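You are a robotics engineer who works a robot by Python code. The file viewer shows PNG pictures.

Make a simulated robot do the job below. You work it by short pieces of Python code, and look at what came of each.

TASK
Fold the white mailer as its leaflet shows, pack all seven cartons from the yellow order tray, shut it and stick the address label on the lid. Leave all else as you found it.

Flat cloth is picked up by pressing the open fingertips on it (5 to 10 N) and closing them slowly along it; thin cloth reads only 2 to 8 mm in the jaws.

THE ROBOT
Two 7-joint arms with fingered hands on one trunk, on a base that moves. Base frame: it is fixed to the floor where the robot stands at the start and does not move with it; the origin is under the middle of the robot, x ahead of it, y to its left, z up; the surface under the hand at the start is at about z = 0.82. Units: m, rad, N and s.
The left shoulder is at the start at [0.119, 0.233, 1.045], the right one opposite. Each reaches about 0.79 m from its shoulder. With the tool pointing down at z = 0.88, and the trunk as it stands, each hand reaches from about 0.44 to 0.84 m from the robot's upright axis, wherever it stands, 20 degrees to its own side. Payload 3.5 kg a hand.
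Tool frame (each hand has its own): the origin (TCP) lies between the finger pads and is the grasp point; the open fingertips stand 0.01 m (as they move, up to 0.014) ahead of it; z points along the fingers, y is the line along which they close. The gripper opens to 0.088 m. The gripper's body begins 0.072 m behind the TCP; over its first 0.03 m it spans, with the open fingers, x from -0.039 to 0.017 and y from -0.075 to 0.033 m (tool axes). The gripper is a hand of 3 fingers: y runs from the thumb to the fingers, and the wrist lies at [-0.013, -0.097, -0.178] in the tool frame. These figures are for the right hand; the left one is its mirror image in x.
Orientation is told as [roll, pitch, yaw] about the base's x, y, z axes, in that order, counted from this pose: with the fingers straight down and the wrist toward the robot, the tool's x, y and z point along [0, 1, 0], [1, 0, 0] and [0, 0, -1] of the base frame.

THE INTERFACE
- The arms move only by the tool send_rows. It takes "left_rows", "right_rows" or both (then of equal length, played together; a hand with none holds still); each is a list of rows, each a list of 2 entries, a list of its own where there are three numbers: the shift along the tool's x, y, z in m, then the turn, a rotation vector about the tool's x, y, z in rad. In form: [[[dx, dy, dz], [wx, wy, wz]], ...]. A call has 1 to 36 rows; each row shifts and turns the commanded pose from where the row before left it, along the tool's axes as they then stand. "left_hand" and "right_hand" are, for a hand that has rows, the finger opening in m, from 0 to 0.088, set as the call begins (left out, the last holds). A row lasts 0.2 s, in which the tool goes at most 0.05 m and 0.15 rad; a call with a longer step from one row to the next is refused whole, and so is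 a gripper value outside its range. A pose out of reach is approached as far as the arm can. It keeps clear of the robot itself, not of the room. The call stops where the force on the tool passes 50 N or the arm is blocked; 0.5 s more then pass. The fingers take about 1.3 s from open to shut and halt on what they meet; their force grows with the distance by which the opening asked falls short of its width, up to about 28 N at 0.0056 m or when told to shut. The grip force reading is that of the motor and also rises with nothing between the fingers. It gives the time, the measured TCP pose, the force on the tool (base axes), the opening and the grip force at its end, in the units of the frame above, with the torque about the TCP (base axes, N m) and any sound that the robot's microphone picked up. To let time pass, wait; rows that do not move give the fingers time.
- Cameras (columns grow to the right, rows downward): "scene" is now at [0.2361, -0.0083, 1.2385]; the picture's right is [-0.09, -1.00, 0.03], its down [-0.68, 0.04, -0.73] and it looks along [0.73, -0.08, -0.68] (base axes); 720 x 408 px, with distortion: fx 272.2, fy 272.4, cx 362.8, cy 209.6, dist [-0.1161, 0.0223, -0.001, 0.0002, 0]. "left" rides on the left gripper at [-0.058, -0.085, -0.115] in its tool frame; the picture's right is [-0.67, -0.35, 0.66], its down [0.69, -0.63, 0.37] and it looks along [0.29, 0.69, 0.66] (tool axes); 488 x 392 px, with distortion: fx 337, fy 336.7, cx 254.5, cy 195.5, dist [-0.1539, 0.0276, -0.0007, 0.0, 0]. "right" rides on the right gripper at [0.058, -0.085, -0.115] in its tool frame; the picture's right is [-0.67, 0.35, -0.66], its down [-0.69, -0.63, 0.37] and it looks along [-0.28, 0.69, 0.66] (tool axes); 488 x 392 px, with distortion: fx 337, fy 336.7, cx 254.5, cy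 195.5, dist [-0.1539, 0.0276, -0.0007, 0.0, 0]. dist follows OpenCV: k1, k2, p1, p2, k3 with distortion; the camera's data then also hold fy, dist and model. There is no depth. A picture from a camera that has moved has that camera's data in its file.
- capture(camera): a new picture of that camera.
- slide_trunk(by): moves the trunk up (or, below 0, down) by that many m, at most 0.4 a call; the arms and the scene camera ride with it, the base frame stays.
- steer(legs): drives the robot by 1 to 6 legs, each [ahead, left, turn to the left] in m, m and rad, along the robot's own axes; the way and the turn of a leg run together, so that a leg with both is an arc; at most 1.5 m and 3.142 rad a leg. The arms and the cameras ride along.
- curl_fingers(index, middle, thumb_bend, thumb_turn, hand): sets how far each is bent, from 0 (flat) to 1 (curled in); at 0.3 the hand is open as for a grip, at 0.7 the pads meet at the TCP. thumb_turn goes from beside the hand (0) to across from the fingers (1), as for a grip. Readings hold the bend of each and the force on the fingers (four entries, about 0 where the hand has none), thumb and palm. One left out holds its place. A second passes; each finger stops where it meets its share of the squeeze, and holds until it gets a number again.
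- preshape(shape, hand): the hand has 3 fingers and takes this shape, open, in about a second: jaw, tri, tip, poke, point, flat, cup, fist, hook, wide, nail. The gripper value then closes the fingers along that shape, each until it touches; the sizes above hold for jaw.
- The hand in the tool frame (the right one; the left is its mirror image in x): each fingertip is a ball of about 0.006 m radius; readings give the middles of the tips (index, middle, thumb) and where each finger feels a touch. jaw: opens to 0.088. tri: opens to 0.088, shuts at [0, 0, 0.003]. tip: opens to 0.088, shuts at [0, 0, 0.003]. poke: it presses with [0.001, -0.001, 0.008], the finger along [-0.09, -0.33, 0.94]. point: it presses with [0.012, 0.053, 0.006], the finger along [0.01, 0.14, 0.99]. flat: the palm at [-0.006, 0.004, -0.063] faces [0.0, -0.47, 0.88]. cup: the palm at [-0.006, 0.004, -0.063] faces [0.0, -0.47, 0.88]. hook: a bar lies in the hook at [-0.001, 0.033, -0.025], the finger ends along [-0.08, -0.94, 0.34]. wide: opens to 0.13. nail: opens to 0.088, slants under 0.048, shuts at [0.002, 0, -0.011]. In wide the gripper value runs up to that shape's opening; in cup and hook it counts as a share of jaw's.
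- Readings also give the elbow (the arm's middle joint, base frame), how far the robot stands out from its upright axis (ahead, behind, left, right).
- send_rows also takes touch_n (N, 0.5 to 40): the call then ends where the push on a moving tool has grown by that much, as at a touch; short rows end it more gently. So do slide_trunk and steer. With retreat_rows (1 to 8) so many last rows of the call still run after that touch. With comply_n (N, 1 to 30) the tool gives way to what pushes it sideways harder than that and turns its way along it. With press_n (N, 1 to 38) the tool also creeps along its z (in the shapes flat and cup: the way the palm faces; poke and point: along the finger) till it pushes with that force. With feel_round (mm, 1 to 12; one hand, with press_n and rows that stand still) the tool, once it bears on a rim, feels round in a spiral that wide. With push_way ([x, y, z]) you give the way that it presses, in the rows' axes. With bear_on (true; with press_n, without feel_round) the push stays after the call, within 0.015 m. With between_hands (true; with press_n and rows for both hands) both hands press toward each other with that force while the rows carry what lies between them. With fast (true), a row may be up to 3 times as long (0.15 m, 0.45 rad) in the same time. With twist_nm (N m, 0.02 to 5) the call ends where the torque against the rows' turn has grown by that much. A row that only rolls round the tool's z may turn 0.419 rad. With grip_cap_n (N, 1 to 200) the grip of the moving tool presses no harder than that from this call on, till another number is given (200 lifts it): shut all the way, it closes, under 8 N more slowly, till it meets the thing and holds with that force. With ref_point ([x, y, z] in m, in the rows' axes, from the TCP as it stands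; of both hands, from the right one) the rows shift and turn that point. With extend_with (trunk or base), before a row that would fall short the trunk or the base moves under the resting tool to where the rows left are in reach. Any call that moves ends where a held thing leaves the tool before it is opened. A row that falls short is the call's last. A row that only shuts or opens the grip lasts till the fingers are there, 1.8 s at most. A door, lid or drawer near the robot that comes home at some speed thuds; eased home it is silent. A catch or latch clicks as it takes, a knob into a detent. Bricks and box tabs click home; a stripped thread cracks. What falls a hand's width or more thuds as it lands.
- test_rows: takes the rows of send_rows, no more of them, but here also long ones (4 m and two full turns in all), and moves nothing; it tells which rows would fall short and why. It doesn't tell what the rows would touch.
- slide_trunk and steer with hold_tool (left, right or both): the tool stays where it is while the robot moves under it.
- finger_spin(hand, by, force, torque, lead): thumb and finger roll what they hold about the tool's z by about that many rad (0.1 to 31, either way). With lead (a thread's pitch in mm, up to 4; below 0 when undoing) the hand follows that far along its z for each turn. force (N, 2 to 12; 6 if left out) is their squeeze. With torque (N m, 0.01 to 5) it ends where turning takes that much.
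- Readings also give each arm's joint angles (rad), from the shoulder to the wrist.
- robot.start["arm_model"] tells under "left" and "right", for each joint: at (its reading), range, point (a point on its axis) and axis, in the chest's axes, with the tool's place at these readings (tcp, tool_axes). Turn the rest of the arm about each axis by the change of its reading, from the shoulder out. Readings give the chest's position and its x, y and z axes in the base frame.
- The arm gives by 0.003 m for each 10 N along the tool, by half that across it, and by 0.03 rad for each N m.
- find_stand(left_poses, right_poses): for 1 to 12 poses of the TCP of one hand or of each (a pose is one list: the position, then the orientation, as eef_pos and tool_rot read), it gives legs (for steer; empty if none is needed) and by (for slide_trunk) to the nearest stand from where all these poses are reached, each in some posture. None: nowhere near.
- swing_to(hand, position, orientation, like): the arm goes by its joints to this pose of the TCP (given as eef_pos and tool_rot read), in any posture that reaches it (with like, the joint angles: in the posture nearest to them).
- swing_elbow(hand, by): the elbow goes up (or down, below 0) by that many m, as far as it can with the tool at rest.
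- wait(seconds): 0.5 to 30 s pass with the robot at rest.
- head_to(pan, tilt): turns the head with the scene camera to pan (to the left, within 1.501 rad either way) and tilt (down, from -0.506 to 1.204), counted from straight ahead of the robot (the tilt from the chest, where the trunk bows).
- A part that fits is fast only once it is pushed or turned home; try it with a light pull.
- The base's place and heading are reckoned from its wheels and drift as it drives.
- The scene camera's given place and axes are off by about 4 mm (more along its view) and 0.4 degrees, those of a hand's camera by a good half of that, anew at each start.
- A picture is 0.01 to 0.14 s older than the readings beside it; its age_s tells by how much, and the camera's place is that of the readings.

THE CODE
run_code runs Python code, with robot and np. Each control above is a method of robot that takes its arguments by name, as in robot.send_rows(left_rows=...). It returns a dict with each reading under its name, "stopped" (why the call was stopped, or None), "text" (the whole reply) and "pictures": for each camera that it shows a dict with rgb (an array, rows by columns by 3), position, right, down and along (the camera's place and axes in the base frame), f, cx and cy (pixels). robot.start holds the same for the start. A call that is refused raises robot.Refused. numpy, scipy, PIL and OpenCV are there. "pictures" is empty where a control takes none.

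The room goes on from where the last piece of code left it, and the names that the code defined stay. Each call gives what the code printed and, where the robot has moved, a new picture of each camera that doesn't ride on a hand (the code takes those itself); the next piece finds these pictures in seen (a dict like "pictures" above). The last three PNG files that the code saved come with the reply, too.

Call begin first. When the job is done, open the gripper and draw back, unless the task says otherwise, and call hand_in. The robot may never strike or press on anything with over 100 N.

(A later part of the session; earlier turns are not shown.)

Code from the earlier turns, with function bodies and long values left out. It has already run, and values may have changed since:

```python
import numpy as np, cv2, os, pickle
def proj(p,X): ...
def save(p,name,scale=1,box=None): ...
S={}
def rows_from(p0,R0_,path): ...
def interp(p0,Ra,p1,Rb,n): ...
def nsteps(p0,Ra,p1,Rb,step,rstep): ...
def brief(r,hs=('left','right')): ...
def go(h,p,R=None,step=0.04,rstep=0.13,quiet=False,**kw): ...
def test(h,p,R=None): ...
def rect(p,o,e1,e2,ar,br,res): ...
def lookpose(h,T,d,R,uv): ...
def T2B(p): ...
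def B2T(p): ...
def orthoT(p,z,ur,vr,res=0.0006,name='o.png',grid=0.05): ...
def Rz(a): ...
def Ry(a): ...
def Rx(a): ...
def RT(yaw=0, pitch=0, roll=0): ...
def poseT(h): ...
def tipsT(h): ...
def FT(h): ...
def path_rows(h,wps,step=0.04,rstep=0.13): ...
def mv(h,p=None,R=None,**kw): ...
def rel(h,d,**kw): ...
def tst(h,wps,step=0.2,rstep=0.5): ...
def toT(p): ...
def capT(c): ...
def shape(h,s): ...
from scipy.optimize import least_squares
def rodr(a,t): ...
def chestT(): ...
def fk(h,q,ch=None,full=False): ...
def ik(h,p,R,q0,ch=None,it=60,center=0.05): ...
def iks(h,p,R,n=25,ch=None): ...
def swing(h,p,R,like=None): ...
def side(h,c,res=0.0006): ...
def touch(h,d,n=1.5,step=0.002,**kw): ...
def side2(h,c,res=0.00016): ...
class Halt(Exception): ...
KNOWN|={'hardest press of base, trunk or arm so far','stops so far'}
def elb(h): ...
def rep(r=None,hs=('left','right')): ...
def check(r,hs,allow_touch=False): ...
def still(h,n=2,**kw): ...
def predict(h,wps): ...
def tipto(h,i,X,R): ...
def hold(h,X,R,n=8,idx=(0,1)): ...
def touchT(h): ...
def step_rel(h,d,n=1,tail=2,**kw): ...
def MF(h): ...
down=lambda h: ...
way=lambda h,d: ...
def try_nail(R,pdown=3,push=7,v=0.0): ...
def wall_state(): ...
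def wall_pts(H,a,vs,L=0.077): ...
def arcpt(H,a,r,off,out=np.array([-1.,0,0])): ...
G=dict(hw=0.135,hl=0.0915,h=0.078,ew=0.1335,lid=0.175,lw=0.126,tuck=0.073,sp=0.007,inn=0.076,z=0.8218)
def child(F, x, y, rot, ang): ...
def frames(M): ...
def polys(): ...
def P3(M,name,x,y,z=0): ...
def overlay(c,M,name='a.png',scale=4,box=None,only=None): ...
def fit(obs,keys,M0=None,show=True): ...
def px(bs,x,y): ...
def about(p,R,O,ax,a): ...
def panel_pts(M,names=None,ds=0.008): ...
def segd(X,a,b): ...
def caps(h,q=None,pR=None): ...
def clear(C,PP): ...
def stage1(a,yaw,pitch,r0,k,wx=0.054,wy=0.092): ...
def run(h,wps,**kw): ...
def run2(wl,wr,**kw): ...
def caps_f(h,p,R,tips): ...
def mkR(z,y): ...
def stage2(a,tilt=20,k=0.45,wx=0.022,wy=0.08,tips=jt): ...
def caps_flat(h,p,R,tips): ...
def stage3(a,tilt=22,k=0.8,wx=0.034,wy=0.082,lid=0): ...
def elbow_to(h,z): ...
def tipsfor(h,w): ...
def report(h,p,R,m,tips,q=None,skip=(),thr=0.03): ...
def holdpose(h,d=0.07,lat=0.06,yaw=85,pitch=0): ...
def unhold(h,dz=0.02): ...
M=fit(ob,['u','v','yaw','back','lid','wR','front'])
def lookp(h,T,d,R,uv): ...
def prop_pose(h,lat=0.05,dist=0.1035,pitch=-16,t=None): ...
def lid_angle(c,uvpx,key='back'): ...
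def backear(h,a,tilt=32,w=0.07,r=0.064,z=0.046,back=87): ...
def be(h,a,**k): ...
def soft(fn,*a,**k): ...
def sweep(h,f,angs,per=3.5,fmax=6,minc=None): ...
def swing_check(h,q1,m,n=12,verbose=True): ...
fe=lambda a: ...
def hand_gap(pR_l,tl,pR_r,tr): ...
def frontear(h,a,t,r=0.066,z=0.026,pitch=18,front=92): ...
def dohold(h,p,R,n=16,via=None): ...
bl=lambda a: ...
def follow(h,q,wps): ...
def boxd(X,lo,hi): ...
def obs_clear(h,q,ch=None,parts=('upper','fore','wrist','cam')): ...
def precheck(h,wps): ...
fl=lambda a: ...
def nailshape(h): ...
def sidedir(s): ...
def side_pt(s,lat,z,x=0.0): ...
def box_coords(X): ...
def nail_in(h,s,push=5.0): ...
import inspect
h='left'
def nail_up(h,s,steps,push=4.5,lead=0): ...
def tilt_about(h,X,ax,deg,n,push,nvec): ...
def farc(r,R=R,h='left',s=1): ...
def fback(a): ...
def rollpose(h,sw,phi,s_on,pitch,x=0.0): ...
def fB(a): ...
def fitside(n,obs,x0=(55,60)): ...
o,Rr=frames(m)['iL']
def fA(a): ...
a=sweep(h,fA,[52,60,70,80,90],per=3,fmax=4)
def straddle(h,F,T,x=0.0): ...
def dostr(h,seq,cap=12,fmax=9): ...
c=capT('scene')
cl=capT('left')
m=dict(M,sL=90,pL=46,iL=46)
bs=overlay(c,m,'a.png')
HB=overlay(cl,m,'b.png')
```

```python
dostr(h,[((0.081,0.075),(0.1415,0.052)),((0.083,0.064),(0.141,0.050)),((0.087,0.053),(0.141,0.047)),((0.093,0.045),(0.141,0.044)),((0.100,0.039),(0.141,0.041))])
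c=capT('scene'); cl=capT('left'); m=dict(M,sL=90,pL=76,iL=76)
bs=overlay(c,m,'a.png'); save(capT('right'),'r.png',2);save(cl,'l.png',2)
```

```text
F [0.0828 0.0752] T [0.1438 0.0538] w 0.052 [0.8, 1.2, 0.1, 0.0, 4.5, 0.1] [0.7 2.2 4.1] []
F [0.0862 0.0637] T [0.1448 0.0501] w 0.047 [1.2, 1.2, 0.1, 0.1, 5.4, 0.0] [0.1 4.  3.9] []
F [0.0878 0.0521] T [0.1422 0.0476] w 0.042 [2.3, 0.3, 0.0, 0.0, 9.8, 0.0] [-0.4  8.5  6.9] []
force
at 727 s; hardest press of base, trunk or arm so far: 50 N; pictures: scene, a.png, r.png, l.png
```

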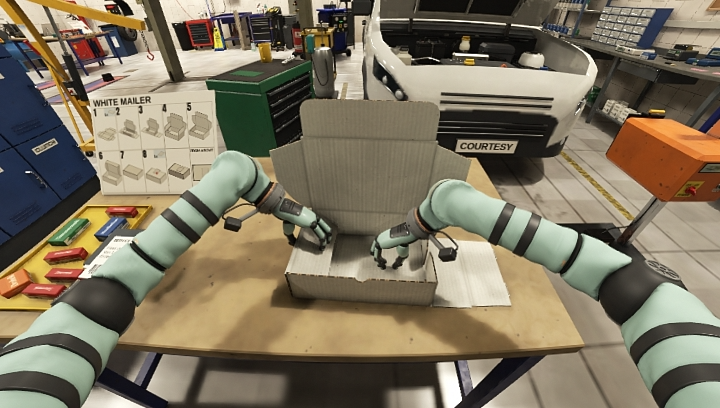

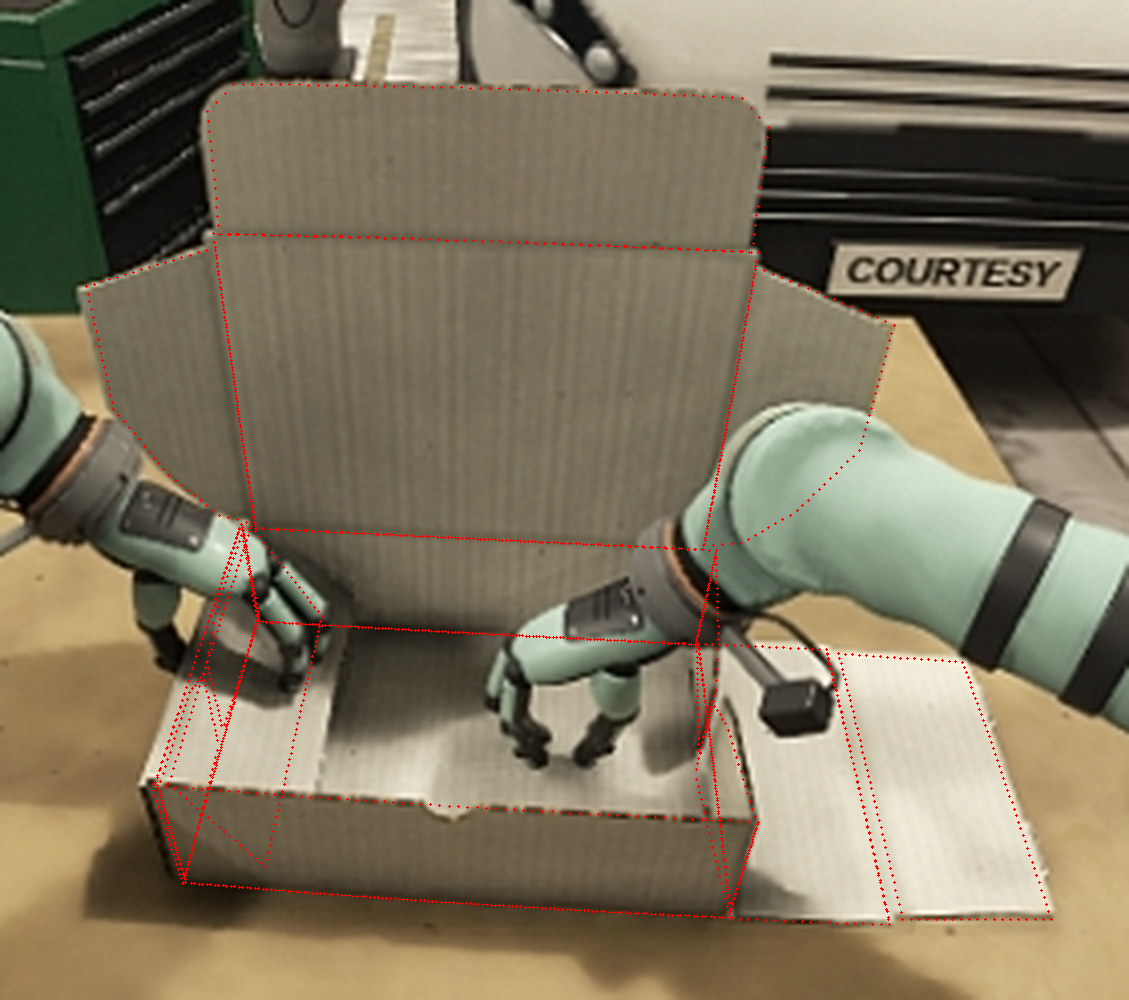

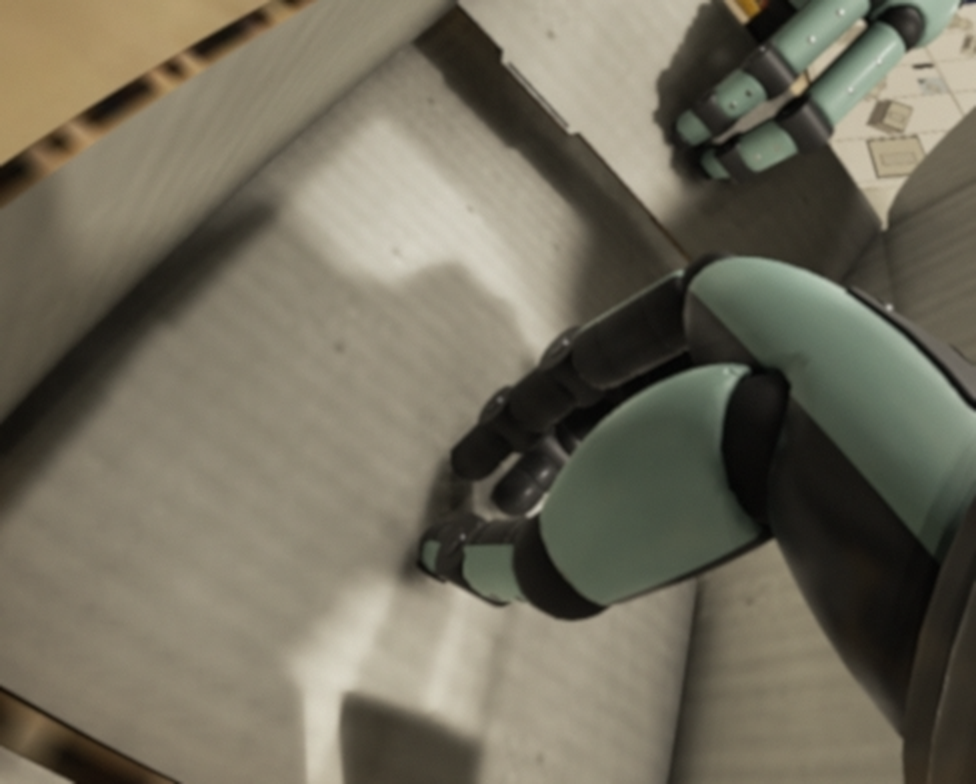

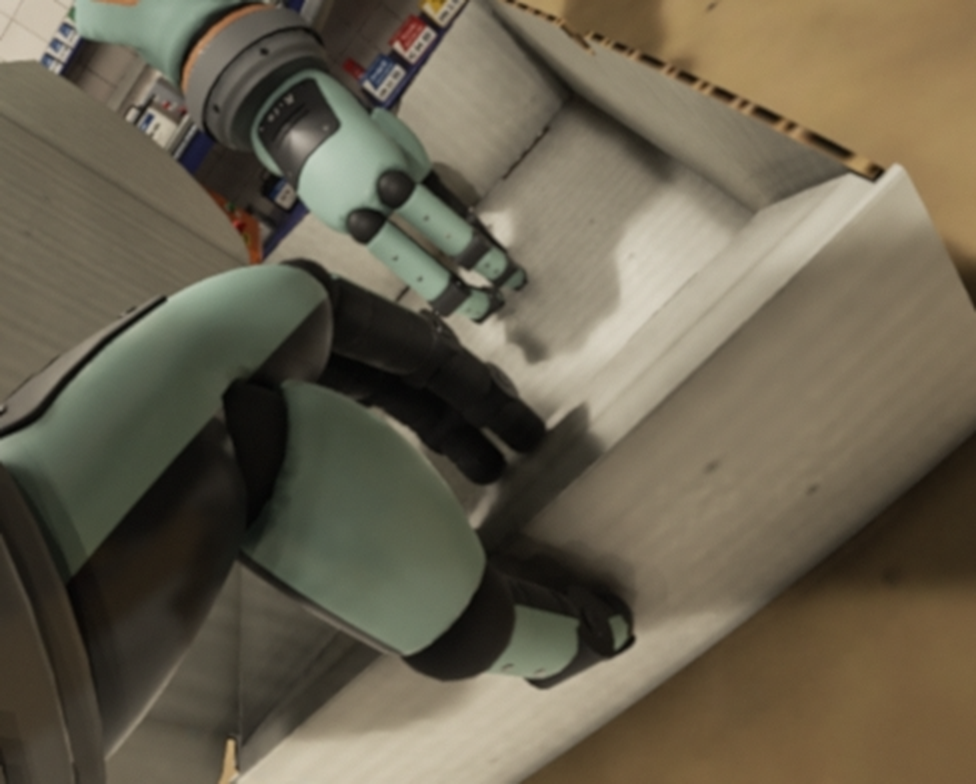

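```python
dostr(h,[((0.094,0.045),(0.1435,0.045)),((0.101,0.039),(0.1435,0.042)),((0.108,0.035),(0.1435,0.040)),((0.114,0.033),(0.1435,0.038))],fmax=11)
save(capT('right'),'r.png',2);save(capT('left'),'l.png',2)
```

```text
F [0.0937 0.0467] T [0.1445 0.0474] w 0.037 [0.9, 1.4, 0.1, 0.0, 3.4, 0.1] [0.3 1.4 3.2] []
F [0.1017 0.0382] T [0.1444 0.0411] w 0.030 [0.6, 1.4, 0.1, 0.1, 3.8, 0.1] [-0.2  2.4  4.3] []
F [0.1108 0.0368] T [0.1426 0.0415] w 0.023 [3.0, 3.3, 0.0, 0.0, 9.1, 0.1] [-0.2  3.2  1.7] []
F [0.1109 0.0356] T [0.1424 0.0417] w 0.017 [5.8, 7.1, 0.1, 0.0, 10.3, 0.0] [ 3.7 -1.6  7. ] []
force
at 732 s; hardest press of base, trunk or arm so far: 50 N; pictures: scene, r.png, l.png
```

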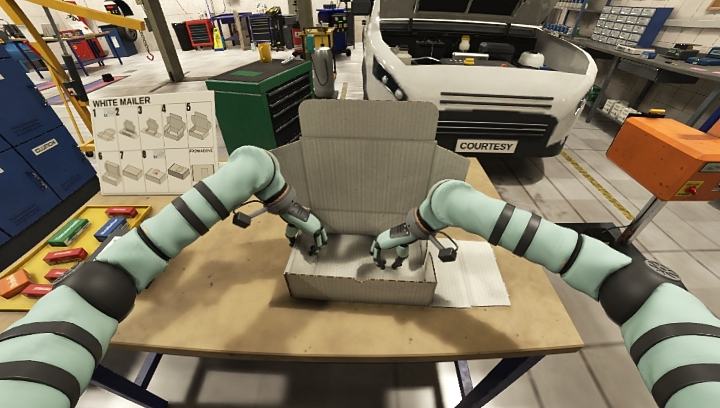

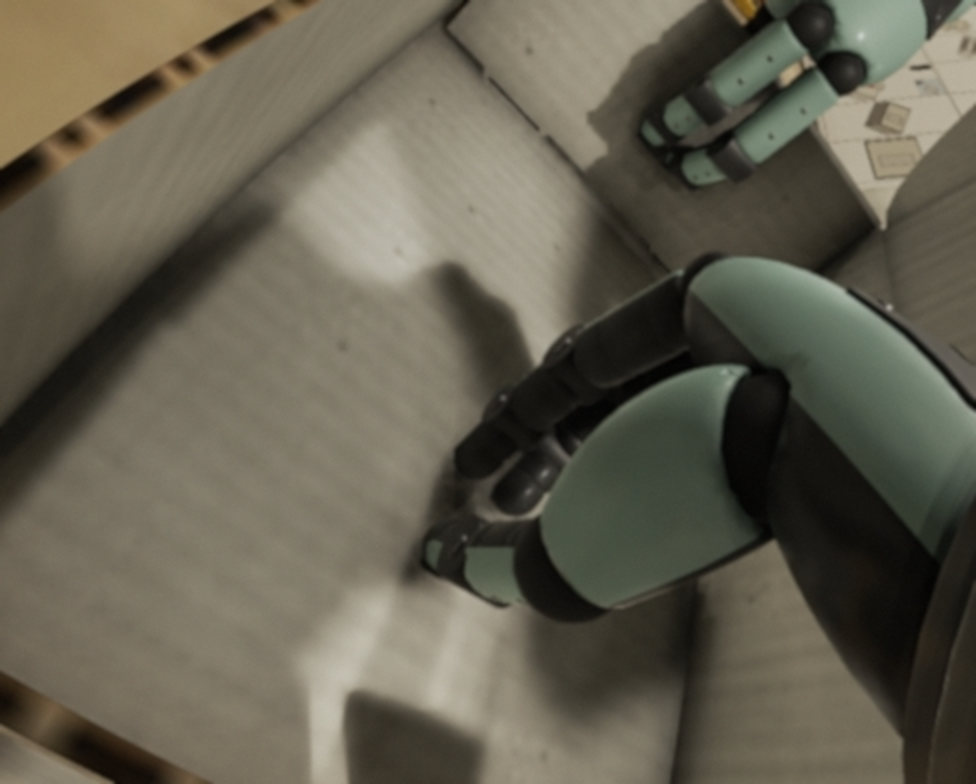

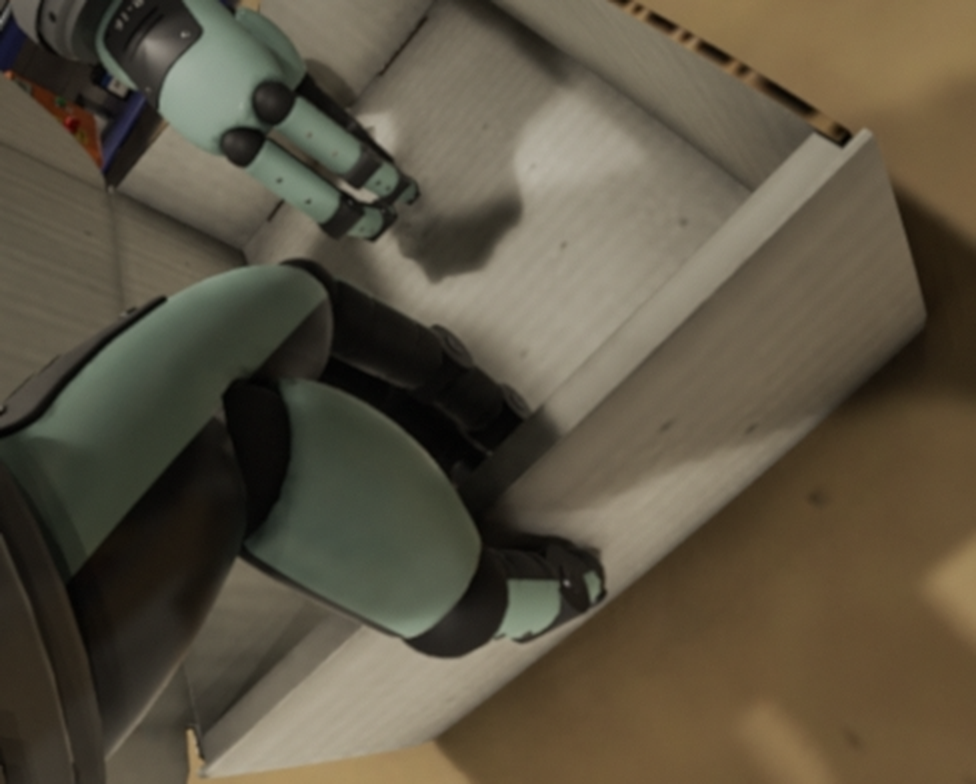

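```python
def pst(r=None):
    t=[box_coords(x) for x in tipsT(h)]; ff=S[h+'_finger forces']
    print('F',np.abs(((t[0]+t[1])/2)[1:]).round(4),'T',np.abs(t[2][1:]).round(4),'w',S[h+'_gripper_width'],ff,FT(h).round(1),[l for l in r['text'].split('\n') if 'sound' in l or 'click' in l or 'heard' in l] if r else '')
p,R,w=straddle(h,(0.108,0.034),(0.1445,0.040))
r=soft(mv,h,p,R,step=0.002,rstep=0.03,w=w,quiet=True,grip_cap_n=12); pst(r)
p,R,w=straddle(h,(0.105,0.024),(0.1445,0.029))
r=soft(mv,h,p,R,step=0.002,rstep=0.03,w=w,quiet=True,grip_cap_n=12); pst(r)
r=soft(step_rel,h,sidedir(1)*0.003+np.array([0,0,0.001]),4,3,left_hand=0.012,grip_cap_n=20); pst(r)
save(capT('right'),'r.png',3,(180,0,488,200))
```

```text
F [0.1094 0.0322] T [0.144  0.0385] w 0.0244 [1.9, 1.1, 0.0, 0.0, 0.4, 0.1] [ 0.  -2.   2.4] []
F [0.1062 0.0236] T [0.1454 0.0285] w 0.0296 [2.0, 0.6, 0.0, 0.1, 0.2, 0.0] [-0.1 -1.7  1.8] []
F [0.1116 0.0246] T [0.1424 0.0295] w 0.0218 [10.4, 5.2, 0.1, 0.1, 15.5, 0.0] [ 0.6 -0.8 -0.7] []
at 736 s; hardest press of base, trunk or arm so far: 50 N; pictures: scene, r.png
```

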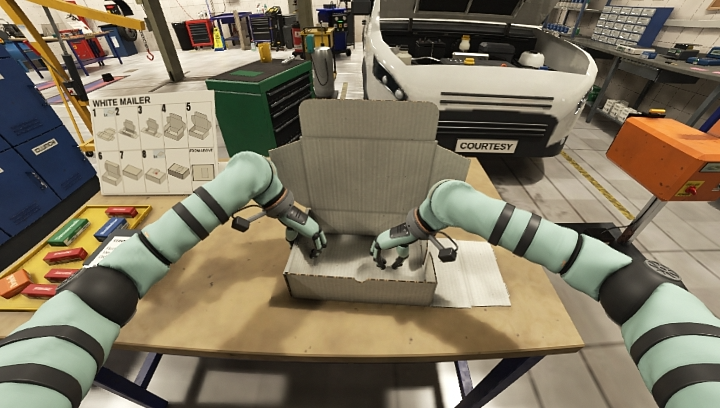

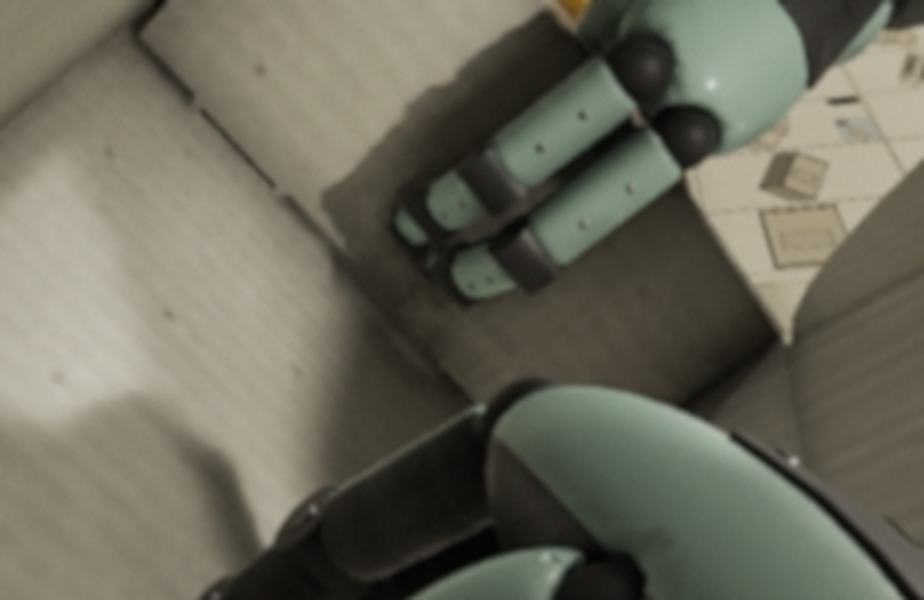

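```python
r=soft(step_rel,h,sidedir(1)*0.002+np.array([0,0,0.0005]),4,4,left_hand=0.0,grip_cap_n=200); pst(r)
print(r['text'])
save(capT('right'),'r.png',3,(180,0,488,200))
save(capT('left'),'l.png',2)
```

```text
F [0.1246 0.026 ] T [0.1413 0.0282] w 0.0119 [12.9, 4.1, 0.1, 0.0, 22.0, 0.1] [-1.7  5.1 -3.1] []
time_s: 738.2
left_eef_pos: [0.6199, -0.1875, 0.8499]
left_tool_rot: [-0.004, 0.132, -1.998]
left_ft_force: [0.2, 5.4, -3.1]
left_mean force: [0.38, 5.68, -2.99]
left_torque: [-0.03, 0.06, -0.02]
left_gripper_width: 0.0119
left_grasp_force: 27.8
left_shape: jaw
left_bend: [0.7, 0.7, 0.65, 1.0]
left_finger forces: [12.9, 4.1, 0.1, 0.0, 22.0, 0.1]
left_fingertips: [[-0.0009, 0.0082, 0.0008], [0.0098, 0.0091, 0.0011], [0.0, -0.0082, 0.001]]
left_touch: [[-0.0009, 0.0058, 0.0012], [0.0088, 0.0052, 0.0014], [0.0, -0.0051, -0.0002]]
left_joint angles: [1.243, 0.714, -0.745, 1.288, 2.11, -1.756, -0.415]
left_elbow: [0.4938, 0.1037, 1.0037]
right_eef_pos: [0.5379, -0.3554, 0.8327]
right_tool_rot: [-0.002, 0.006, 1.041]
right_ft_force: [-1.1, -0.3, 22.1]
right_mean force: [-0.9, -1.04, 22.27]
right_still pressing with: 22
right_torque: [-0.12, 0.18, 0.02]
right_gripper_width: 0.0132
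right_grasp_force: 0.1
right_shape: jaw
right_bend: [0.65, 0.65, 0.64, 1.0]
right_finger forces: [6.8, 0.0, 0.0, 0.0, 15.6, 0.0]
right_fingertips: [[0.0055, 0.0123, 0.0028], [-0.0088, 0.012, 0.0031], [0.0004, -0.0129, 0.0023]]
right_touch: [[0.0084, 0.0126, 0.0106], -, [0.0033, -0.0163, 0.0109]]
right_joint angles: [1.293, 0.773, -1.023, 1.482, 1.95, -1.208, -0.239]
right_elbow: [0.2418, -0.5748, 1.017]
left joints allow a turn about the tool's z of: [1.047, -2.443]
trunk travel left (down, up): [-0.174, 0.28]
robot x, y, heading: [0.0336, -0.1106, -0.36]
stands out: [0.65, 0.263, 0.435, 0.435]
chest position: [0.0683, -0.1207, 1.0938]
chest axes: [[0.9165, -0.342, -0.2075], [0.3493, 0.937, -0.0012], [0.1948, -0.0714, 0.9782]]
head pan, tilt: [0.002, 0.501]
hardest press of base, trunk or arm so far: 50 N
stops so far: 4
at 738 s; hardest press of base, trunk or arm so far: 50 N; pictures: scene, r.png, l.png
```

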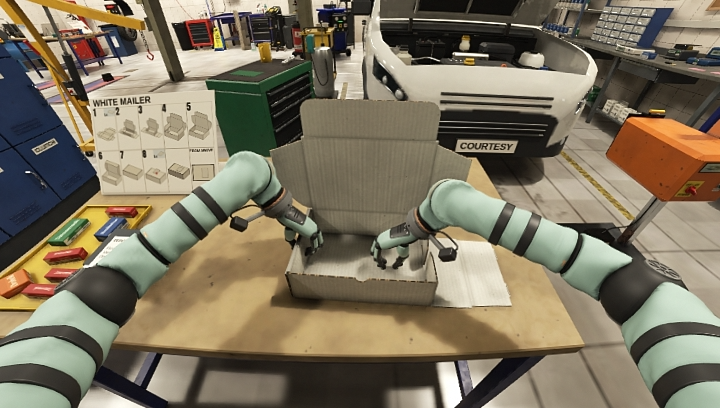

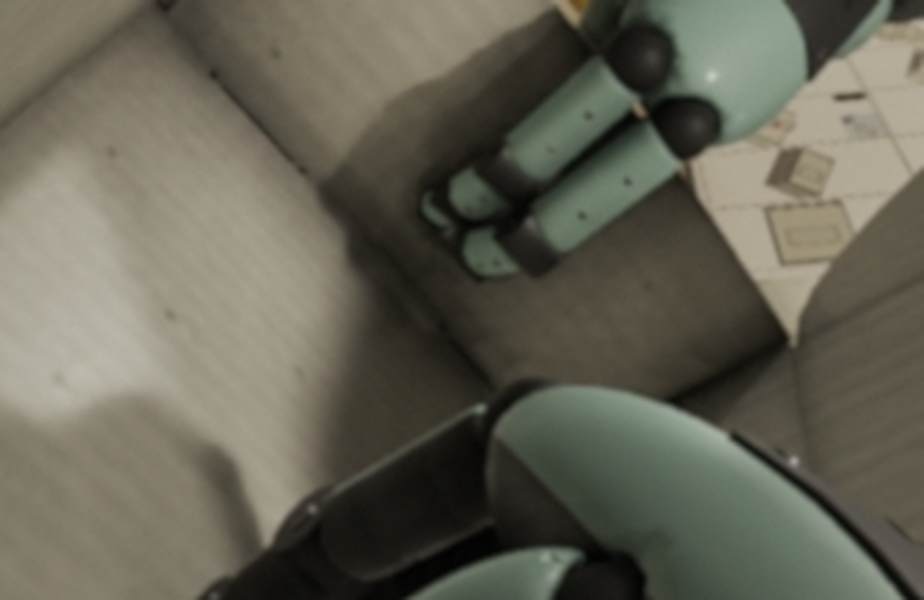

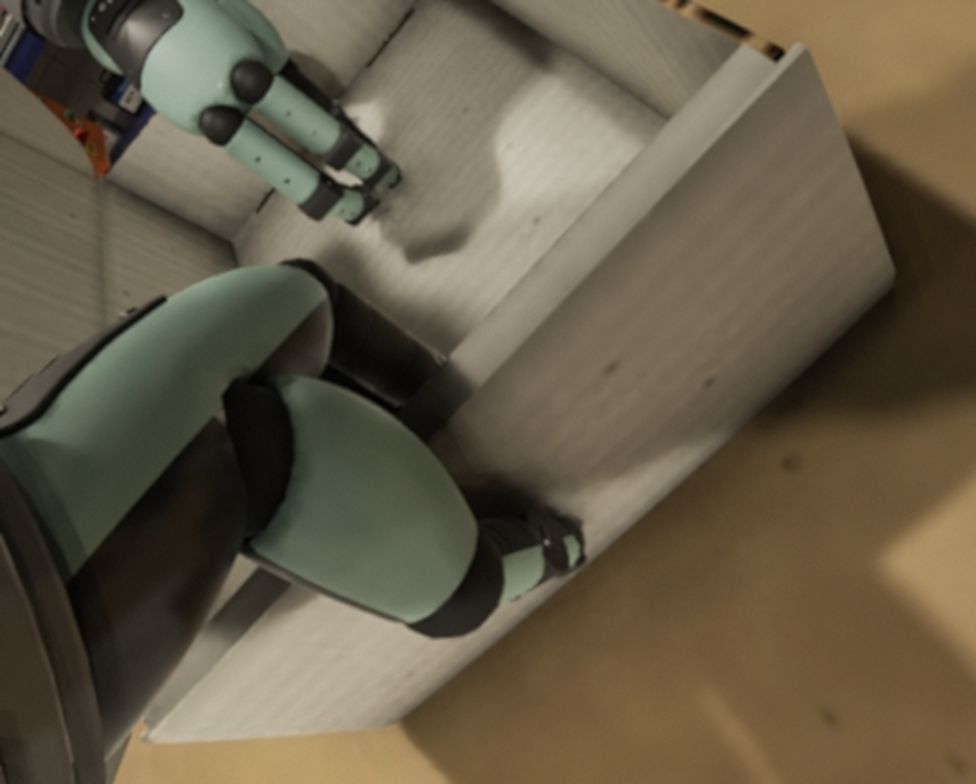

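```python
def extra(r): return [l for l in r['text'].split('\n') if l.split(':')[0] not in KNOWN and not any(k in l for k in('_touch','still pressing','mean force'))]
for k in range(3):
    r=soft(step_rel,h,sidedir(1)*(0.001 if k==0 else 0)+np.array([0,0,-0.0012]),2,3); pst(r); print(extra(r))
    if FT(h)[2]>8: break
save(capT('right'),'r.png',6,(200,0,360,140))
```

```text
F [0.125  0.0261] T [0.1413 0.0281] w 0.0106 [14.0, 5.5, 0.1, 0.1, 22.1, 0.0] [-1.7  4.2  0.1] []
[]
F [0.1246 0.0261] T [0.1411 0.0279] w 0.0106 [13.0, 6.2, 0.0, 0.1, 23.4, 0.1] [-3.7  3.6  2.8] []
[]
F [0.1258 0.0271] T [0.1419 0.0285] w 0.0111 [13.4, 6.6, 0.1, 0.0, 24.0, 0.1] [-3.5  4.2  3.4] []
[]
at 742 s; hardest press of base, trunk or arm so far: 50 N; pictures: scene, r.png
```

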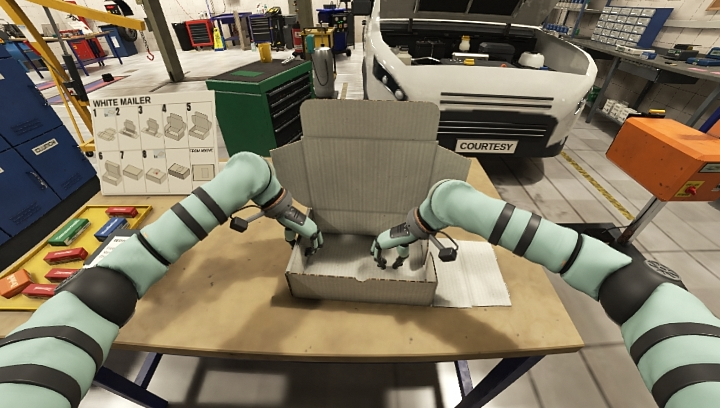

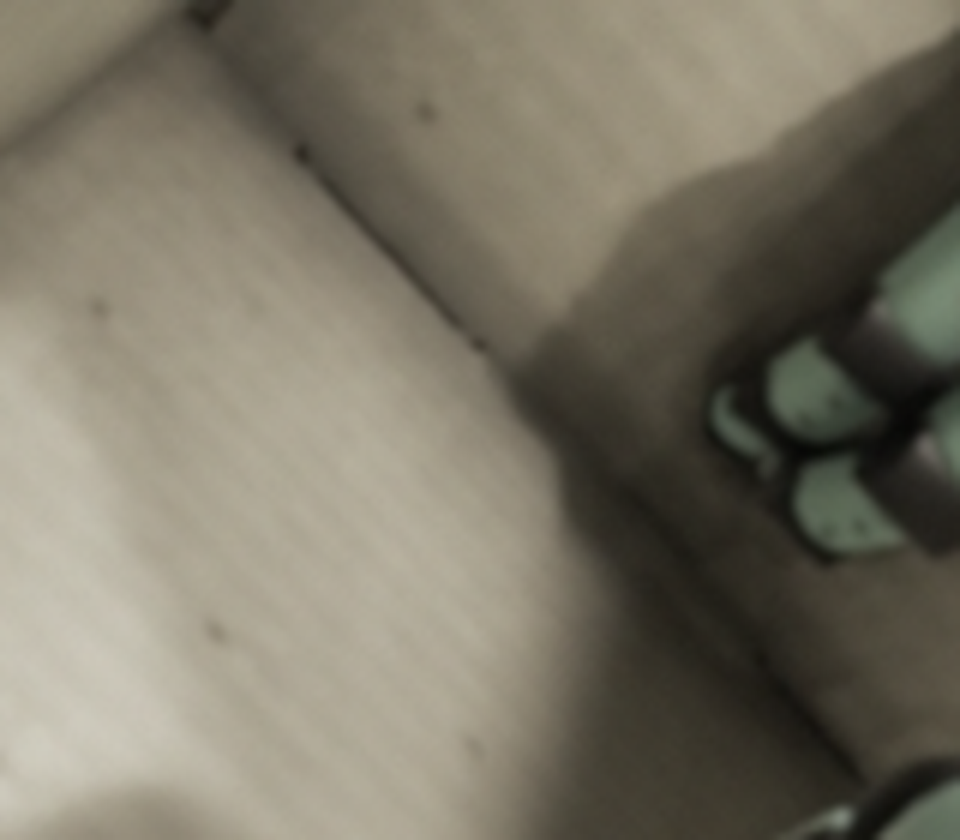

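```python
r=soft(step_rel,h,sidedir(1)*0.001,2,3,left_hand=0.02); pst(r); print(extra(r))
r=soft(still,h,4,left_hand=0.04); pst(r); print(extra(r))
save(capT('right'),'r.png',6,(200,0,360,140))
c=capT('scene'); m=dict(M,sL=90,pL=90,iL=90); bs=overlay(c,m,'a.png')
```

```text
F [0.1232 0.0239] T [0.1453 0.027 ] w 0.0195 [1.1, 0.1, 0.1, 0.0, 0.0, 0.0] [-0.2 -1.1  1.1] ['heard: click, click']
['heard: click, click']
F [0.1088 0.0199] T [0.1607 0.028 ] w 0.0394 [0.1, 0.0, 0.0, 0.0, 0.0, 0.0] [ 1.6 -0.  -0.2] []
[]
at 747 s; hardest press of base, trunk or arm so far: 50 N; pictures: scene, r.png, a.png
```

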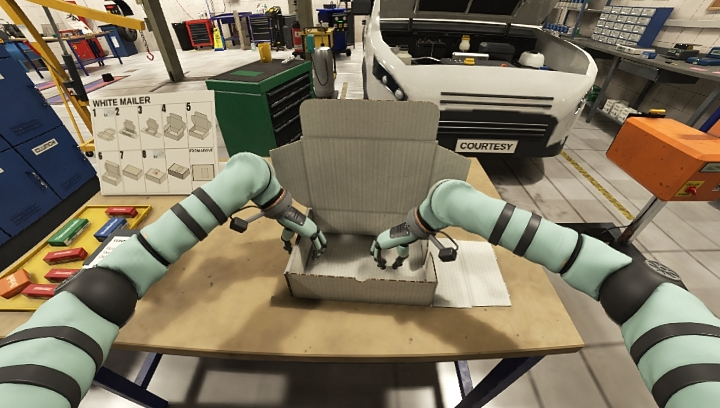

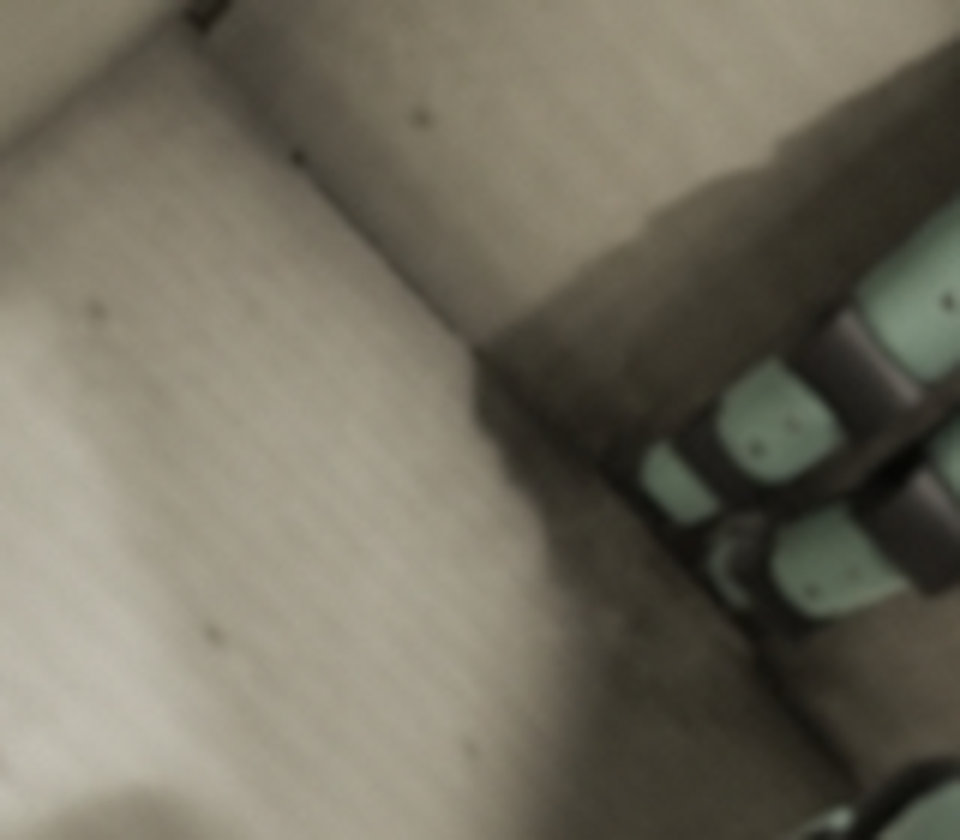

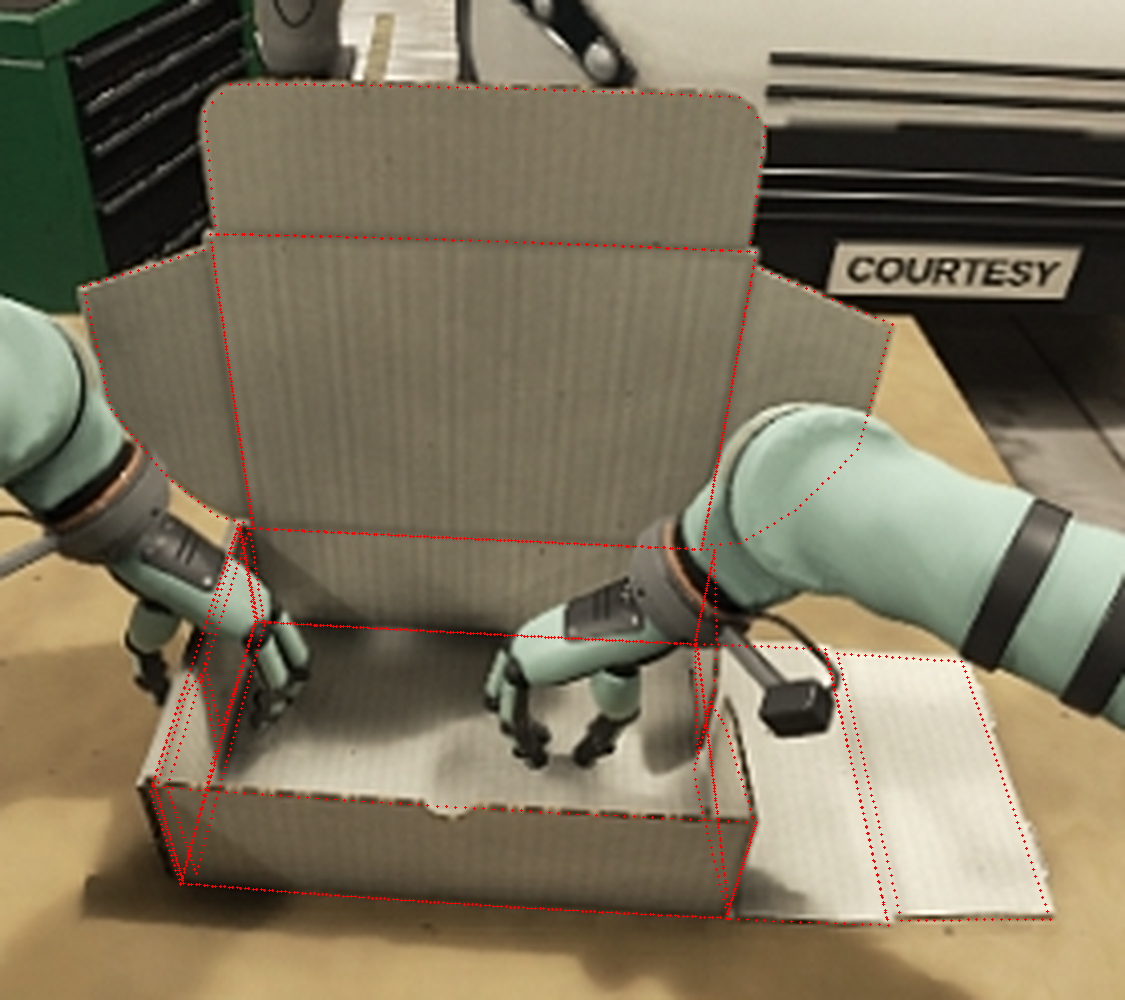

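```python
M.update(sL=90,pL=90,iL=90,eFL=90,eBL=90)
p,R=poseT('left')
soft(mv,'left',p+np.array([0,0,0.085])-sidedir(1)*0.005,R,step=0.02)
unhold('right')
pr_,Rr_=poseT('right')
Rn=RT(90+M['yaw'],-5,-4)
pgo=side_pt(-1,0.25,G['z']+0.13)
print(predict('right',[(pr_+[0,0,0.10],Rr_),(pgo,Rn)]))
run('right',[(pr_+[0,0,0.10],Rr_),(pgo,Rn)])
p,R=holdpose('left',d=0.09,lat=0.04,yaw=82)
pr=predict('left',[(p+[0,0,0.11],R),(p,R)]); print(pr,report('left',p,R,M,tipsfor('left',0.012),pr['q'],skip=('base',)),obs_clear('left',pr['q']))
```

```text
L p [0.6453 0.036  0.9336] ypr [-94.3   7.6  -0.1] F [-0.1  0.5 -0.2] w 0.0394 ff [0.1, 0.0, 0.0, 0.1, 0.0, 0.0] elb [0.44 0.27 1.05]
   >> right_still pressing with: 22
   >> right_touch: [[0.0079, 0.0132, 0.0099], -, [0.0031, -0.0154, 0.0097]]
{'elb': array([ 0.35, -0.56,  1.08]), 'zmin': np.float64(1.038), 'margin': 0.35, 'err': np.float64(0.0), 'q': array([ 1.2 ,  1.24, -0.75,  1.51,  2.52, -1.53, -0.61])}
R p [ 0.6155 -0.3445  0.9501] ypr [85.7 -5.  -4. ] F [ 0.4 -0.2  0.1] w 0.0105 ff [0.0, 0.0, 0.0, 0.0, 0.0, 0.0] elb [ 0.35 -0.57  1.08]
{'elb': array([0.43, 0.23, 0.97]), 'zmin': np.float64(0.974), 'margin': 0.64, 'err': np.float64(0.0), 'q': array([ 1.21,  0.57, -0.76,  1.33,  1.91, -1.49, -0.3 ])} {'wrist': (0.026, 'pL'), 'flange': (0.028, 'pL')} (0.082, 'upper', 'table')
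at 752 s; hardest press of base, trunk or arm so far: 50 N; pictures: scene
```

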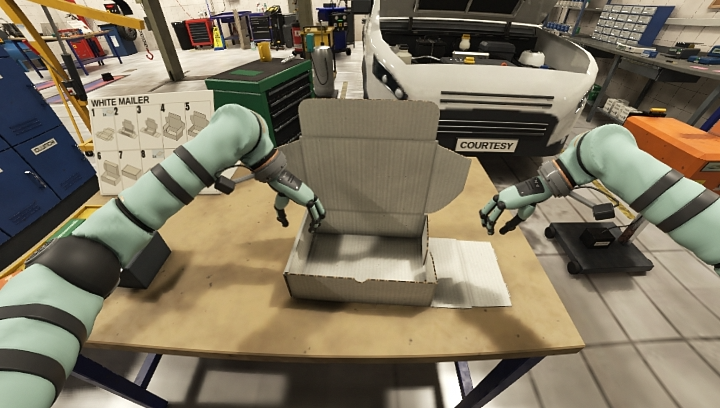

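```python
dohold('left',p,R,20)
h='right'
tn=nailshape(h); print(tn)
c=capT('scene'); cr=capT('right')
bs=overlay(c,M,'a.png'); HB=overlay(cr,M,'b.png')
```

```text
L p [ 0.6359 -0.0519  0.833 ] ypr [-85.8  -0.3  -0.1] F [ 0.1  2.7 20.5] w 0.0123 ff [2.2, 1.3, 0.1, 0.1, 15.8, 0.1] elb [0.42 0.23 0.97]
[ 0.0007 -0.0276 -0.0102]
at 763 s; hardest press of base, trunk or arm so far: 50 N; pictures: scene, a.png, b.png
```

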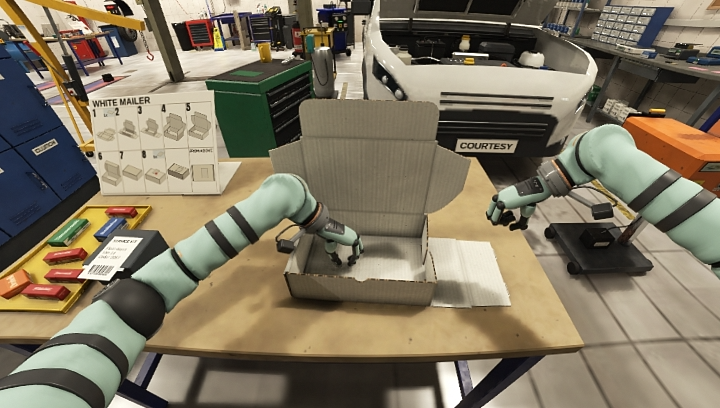

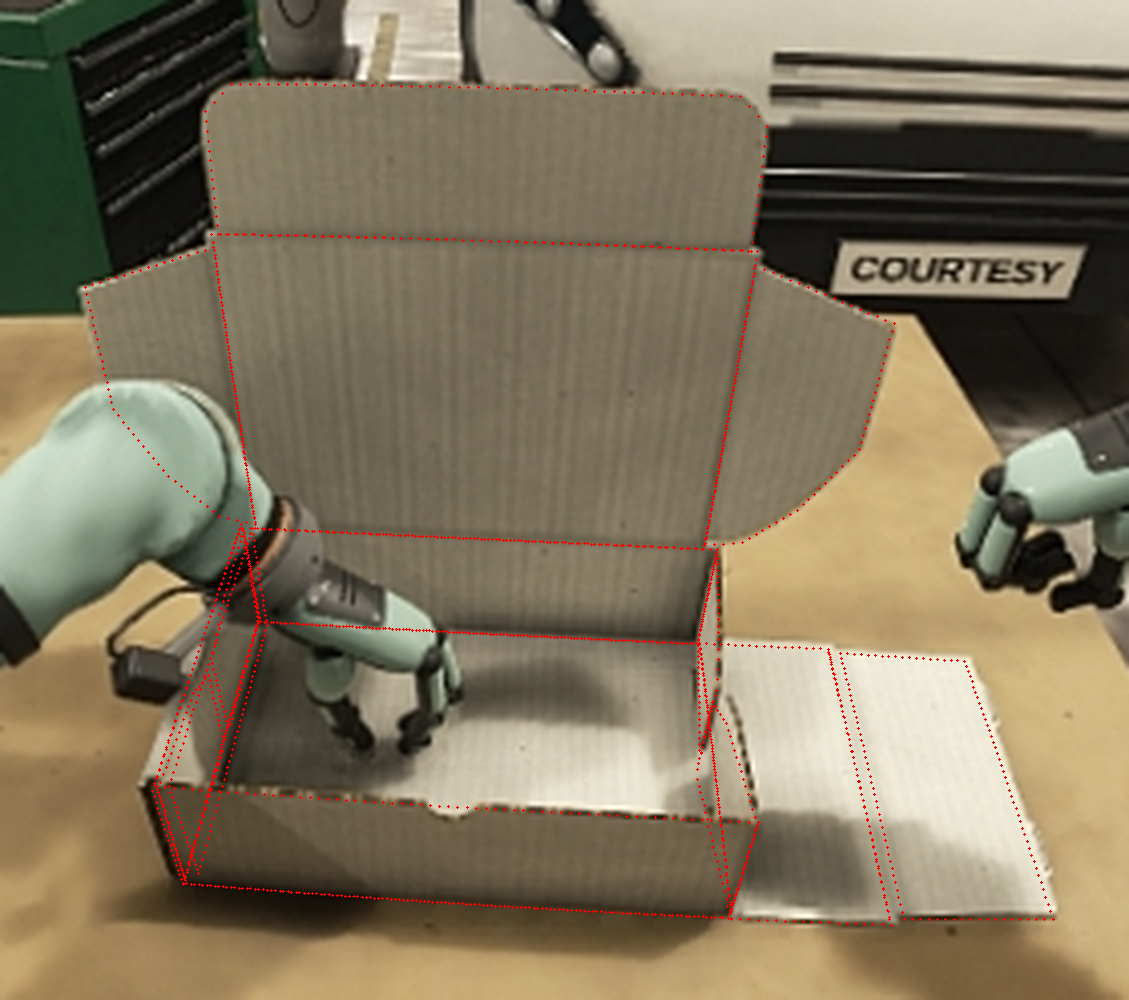

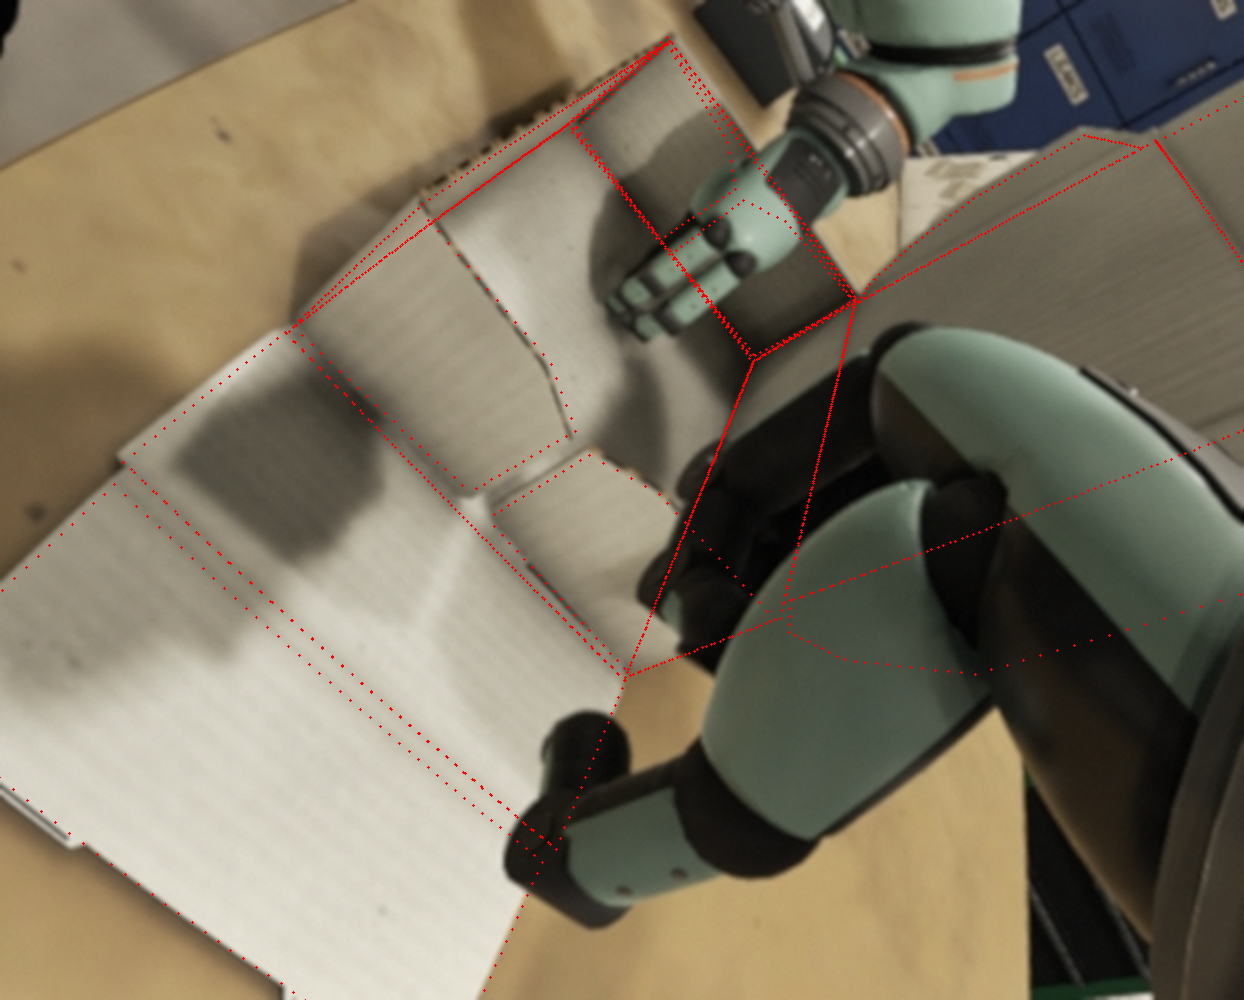

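```python
shape(h,'jaw'); still(h,4,right_hand=0.012)
def lidpush(a,yaw=50,pitch=-40,y=0.16,lat=-0.015):
    m=dict(M,lid=a); X=P3(m,'lid',y,lat,0.0085); R=RT(yaw+M['yaw'],pitch,0)
    return tipto(h,(0,1),X,R),R,m
for yaw,pitch in((50,-40),(35,-40),(35,-55),(20,-50)):
    wps=[lidpush(a,yaw,pitch)[:2] for a in (10,0,-15,-32)]
    wps=[(poseT(h)[0]+[0,0,0.08],poseT(h)[1])]+wps
    print(yaw,pitch)
    for k,a in((2,-2),(3,-2),(5,-32)):
        pr=predict(h,wps[:k]); print('  ',pr['q'],pr['margin'],pr['err'],report(h,*wps[k-1],dict(M,lid=a),np.array(S['right_fingertips']),pr['q'],thr=0.02))
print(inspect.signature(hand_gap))
```

```text
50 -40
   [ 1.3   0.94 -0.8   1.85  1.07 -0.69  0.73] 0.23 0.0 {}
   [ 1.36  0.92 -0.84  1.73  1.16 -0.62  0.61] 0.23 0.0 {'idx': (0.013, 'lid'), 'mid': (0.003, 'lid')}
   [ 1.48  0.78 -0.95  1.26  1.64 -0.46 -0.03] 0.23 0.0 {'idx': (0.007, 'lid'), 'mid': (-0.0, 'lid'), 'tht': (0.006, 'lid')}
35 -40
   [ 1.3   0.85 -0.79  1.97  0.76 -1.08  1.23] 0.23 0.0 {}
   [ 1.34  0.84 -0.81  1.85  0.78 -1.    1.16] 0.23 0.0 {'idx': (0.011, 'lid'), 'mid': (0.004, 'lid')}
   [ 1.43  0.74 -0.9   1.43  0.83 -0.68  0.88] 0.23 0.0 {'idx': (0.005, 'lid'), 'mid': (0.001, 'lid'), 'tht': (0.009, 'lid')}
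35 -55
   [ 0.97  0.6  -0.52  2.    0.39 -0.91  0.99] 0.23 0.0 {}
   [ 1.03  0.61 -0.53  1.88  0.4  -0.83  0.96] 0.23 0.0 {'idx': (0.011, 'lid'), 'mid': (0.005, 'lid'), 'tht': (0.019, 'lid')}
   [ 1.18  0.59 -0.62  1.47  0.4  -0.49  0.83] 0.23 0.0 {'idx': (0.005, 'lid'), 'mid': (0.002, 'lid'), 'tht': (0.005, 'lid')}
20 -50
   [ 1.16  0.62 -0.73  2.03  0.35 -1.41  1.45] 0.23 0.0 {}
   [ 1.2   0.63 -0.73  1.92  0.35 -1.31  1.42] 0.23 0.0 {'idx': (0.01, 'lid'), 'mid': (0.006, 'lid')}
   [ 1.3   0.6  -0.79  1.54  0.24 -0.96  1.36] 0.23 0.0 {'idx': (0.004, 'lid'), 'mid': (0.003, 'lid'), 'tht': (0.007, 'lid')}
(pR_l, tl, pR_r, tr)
at 766 s; hardest press of base, trunk or arm so far: 50 N; pictures: scene
```

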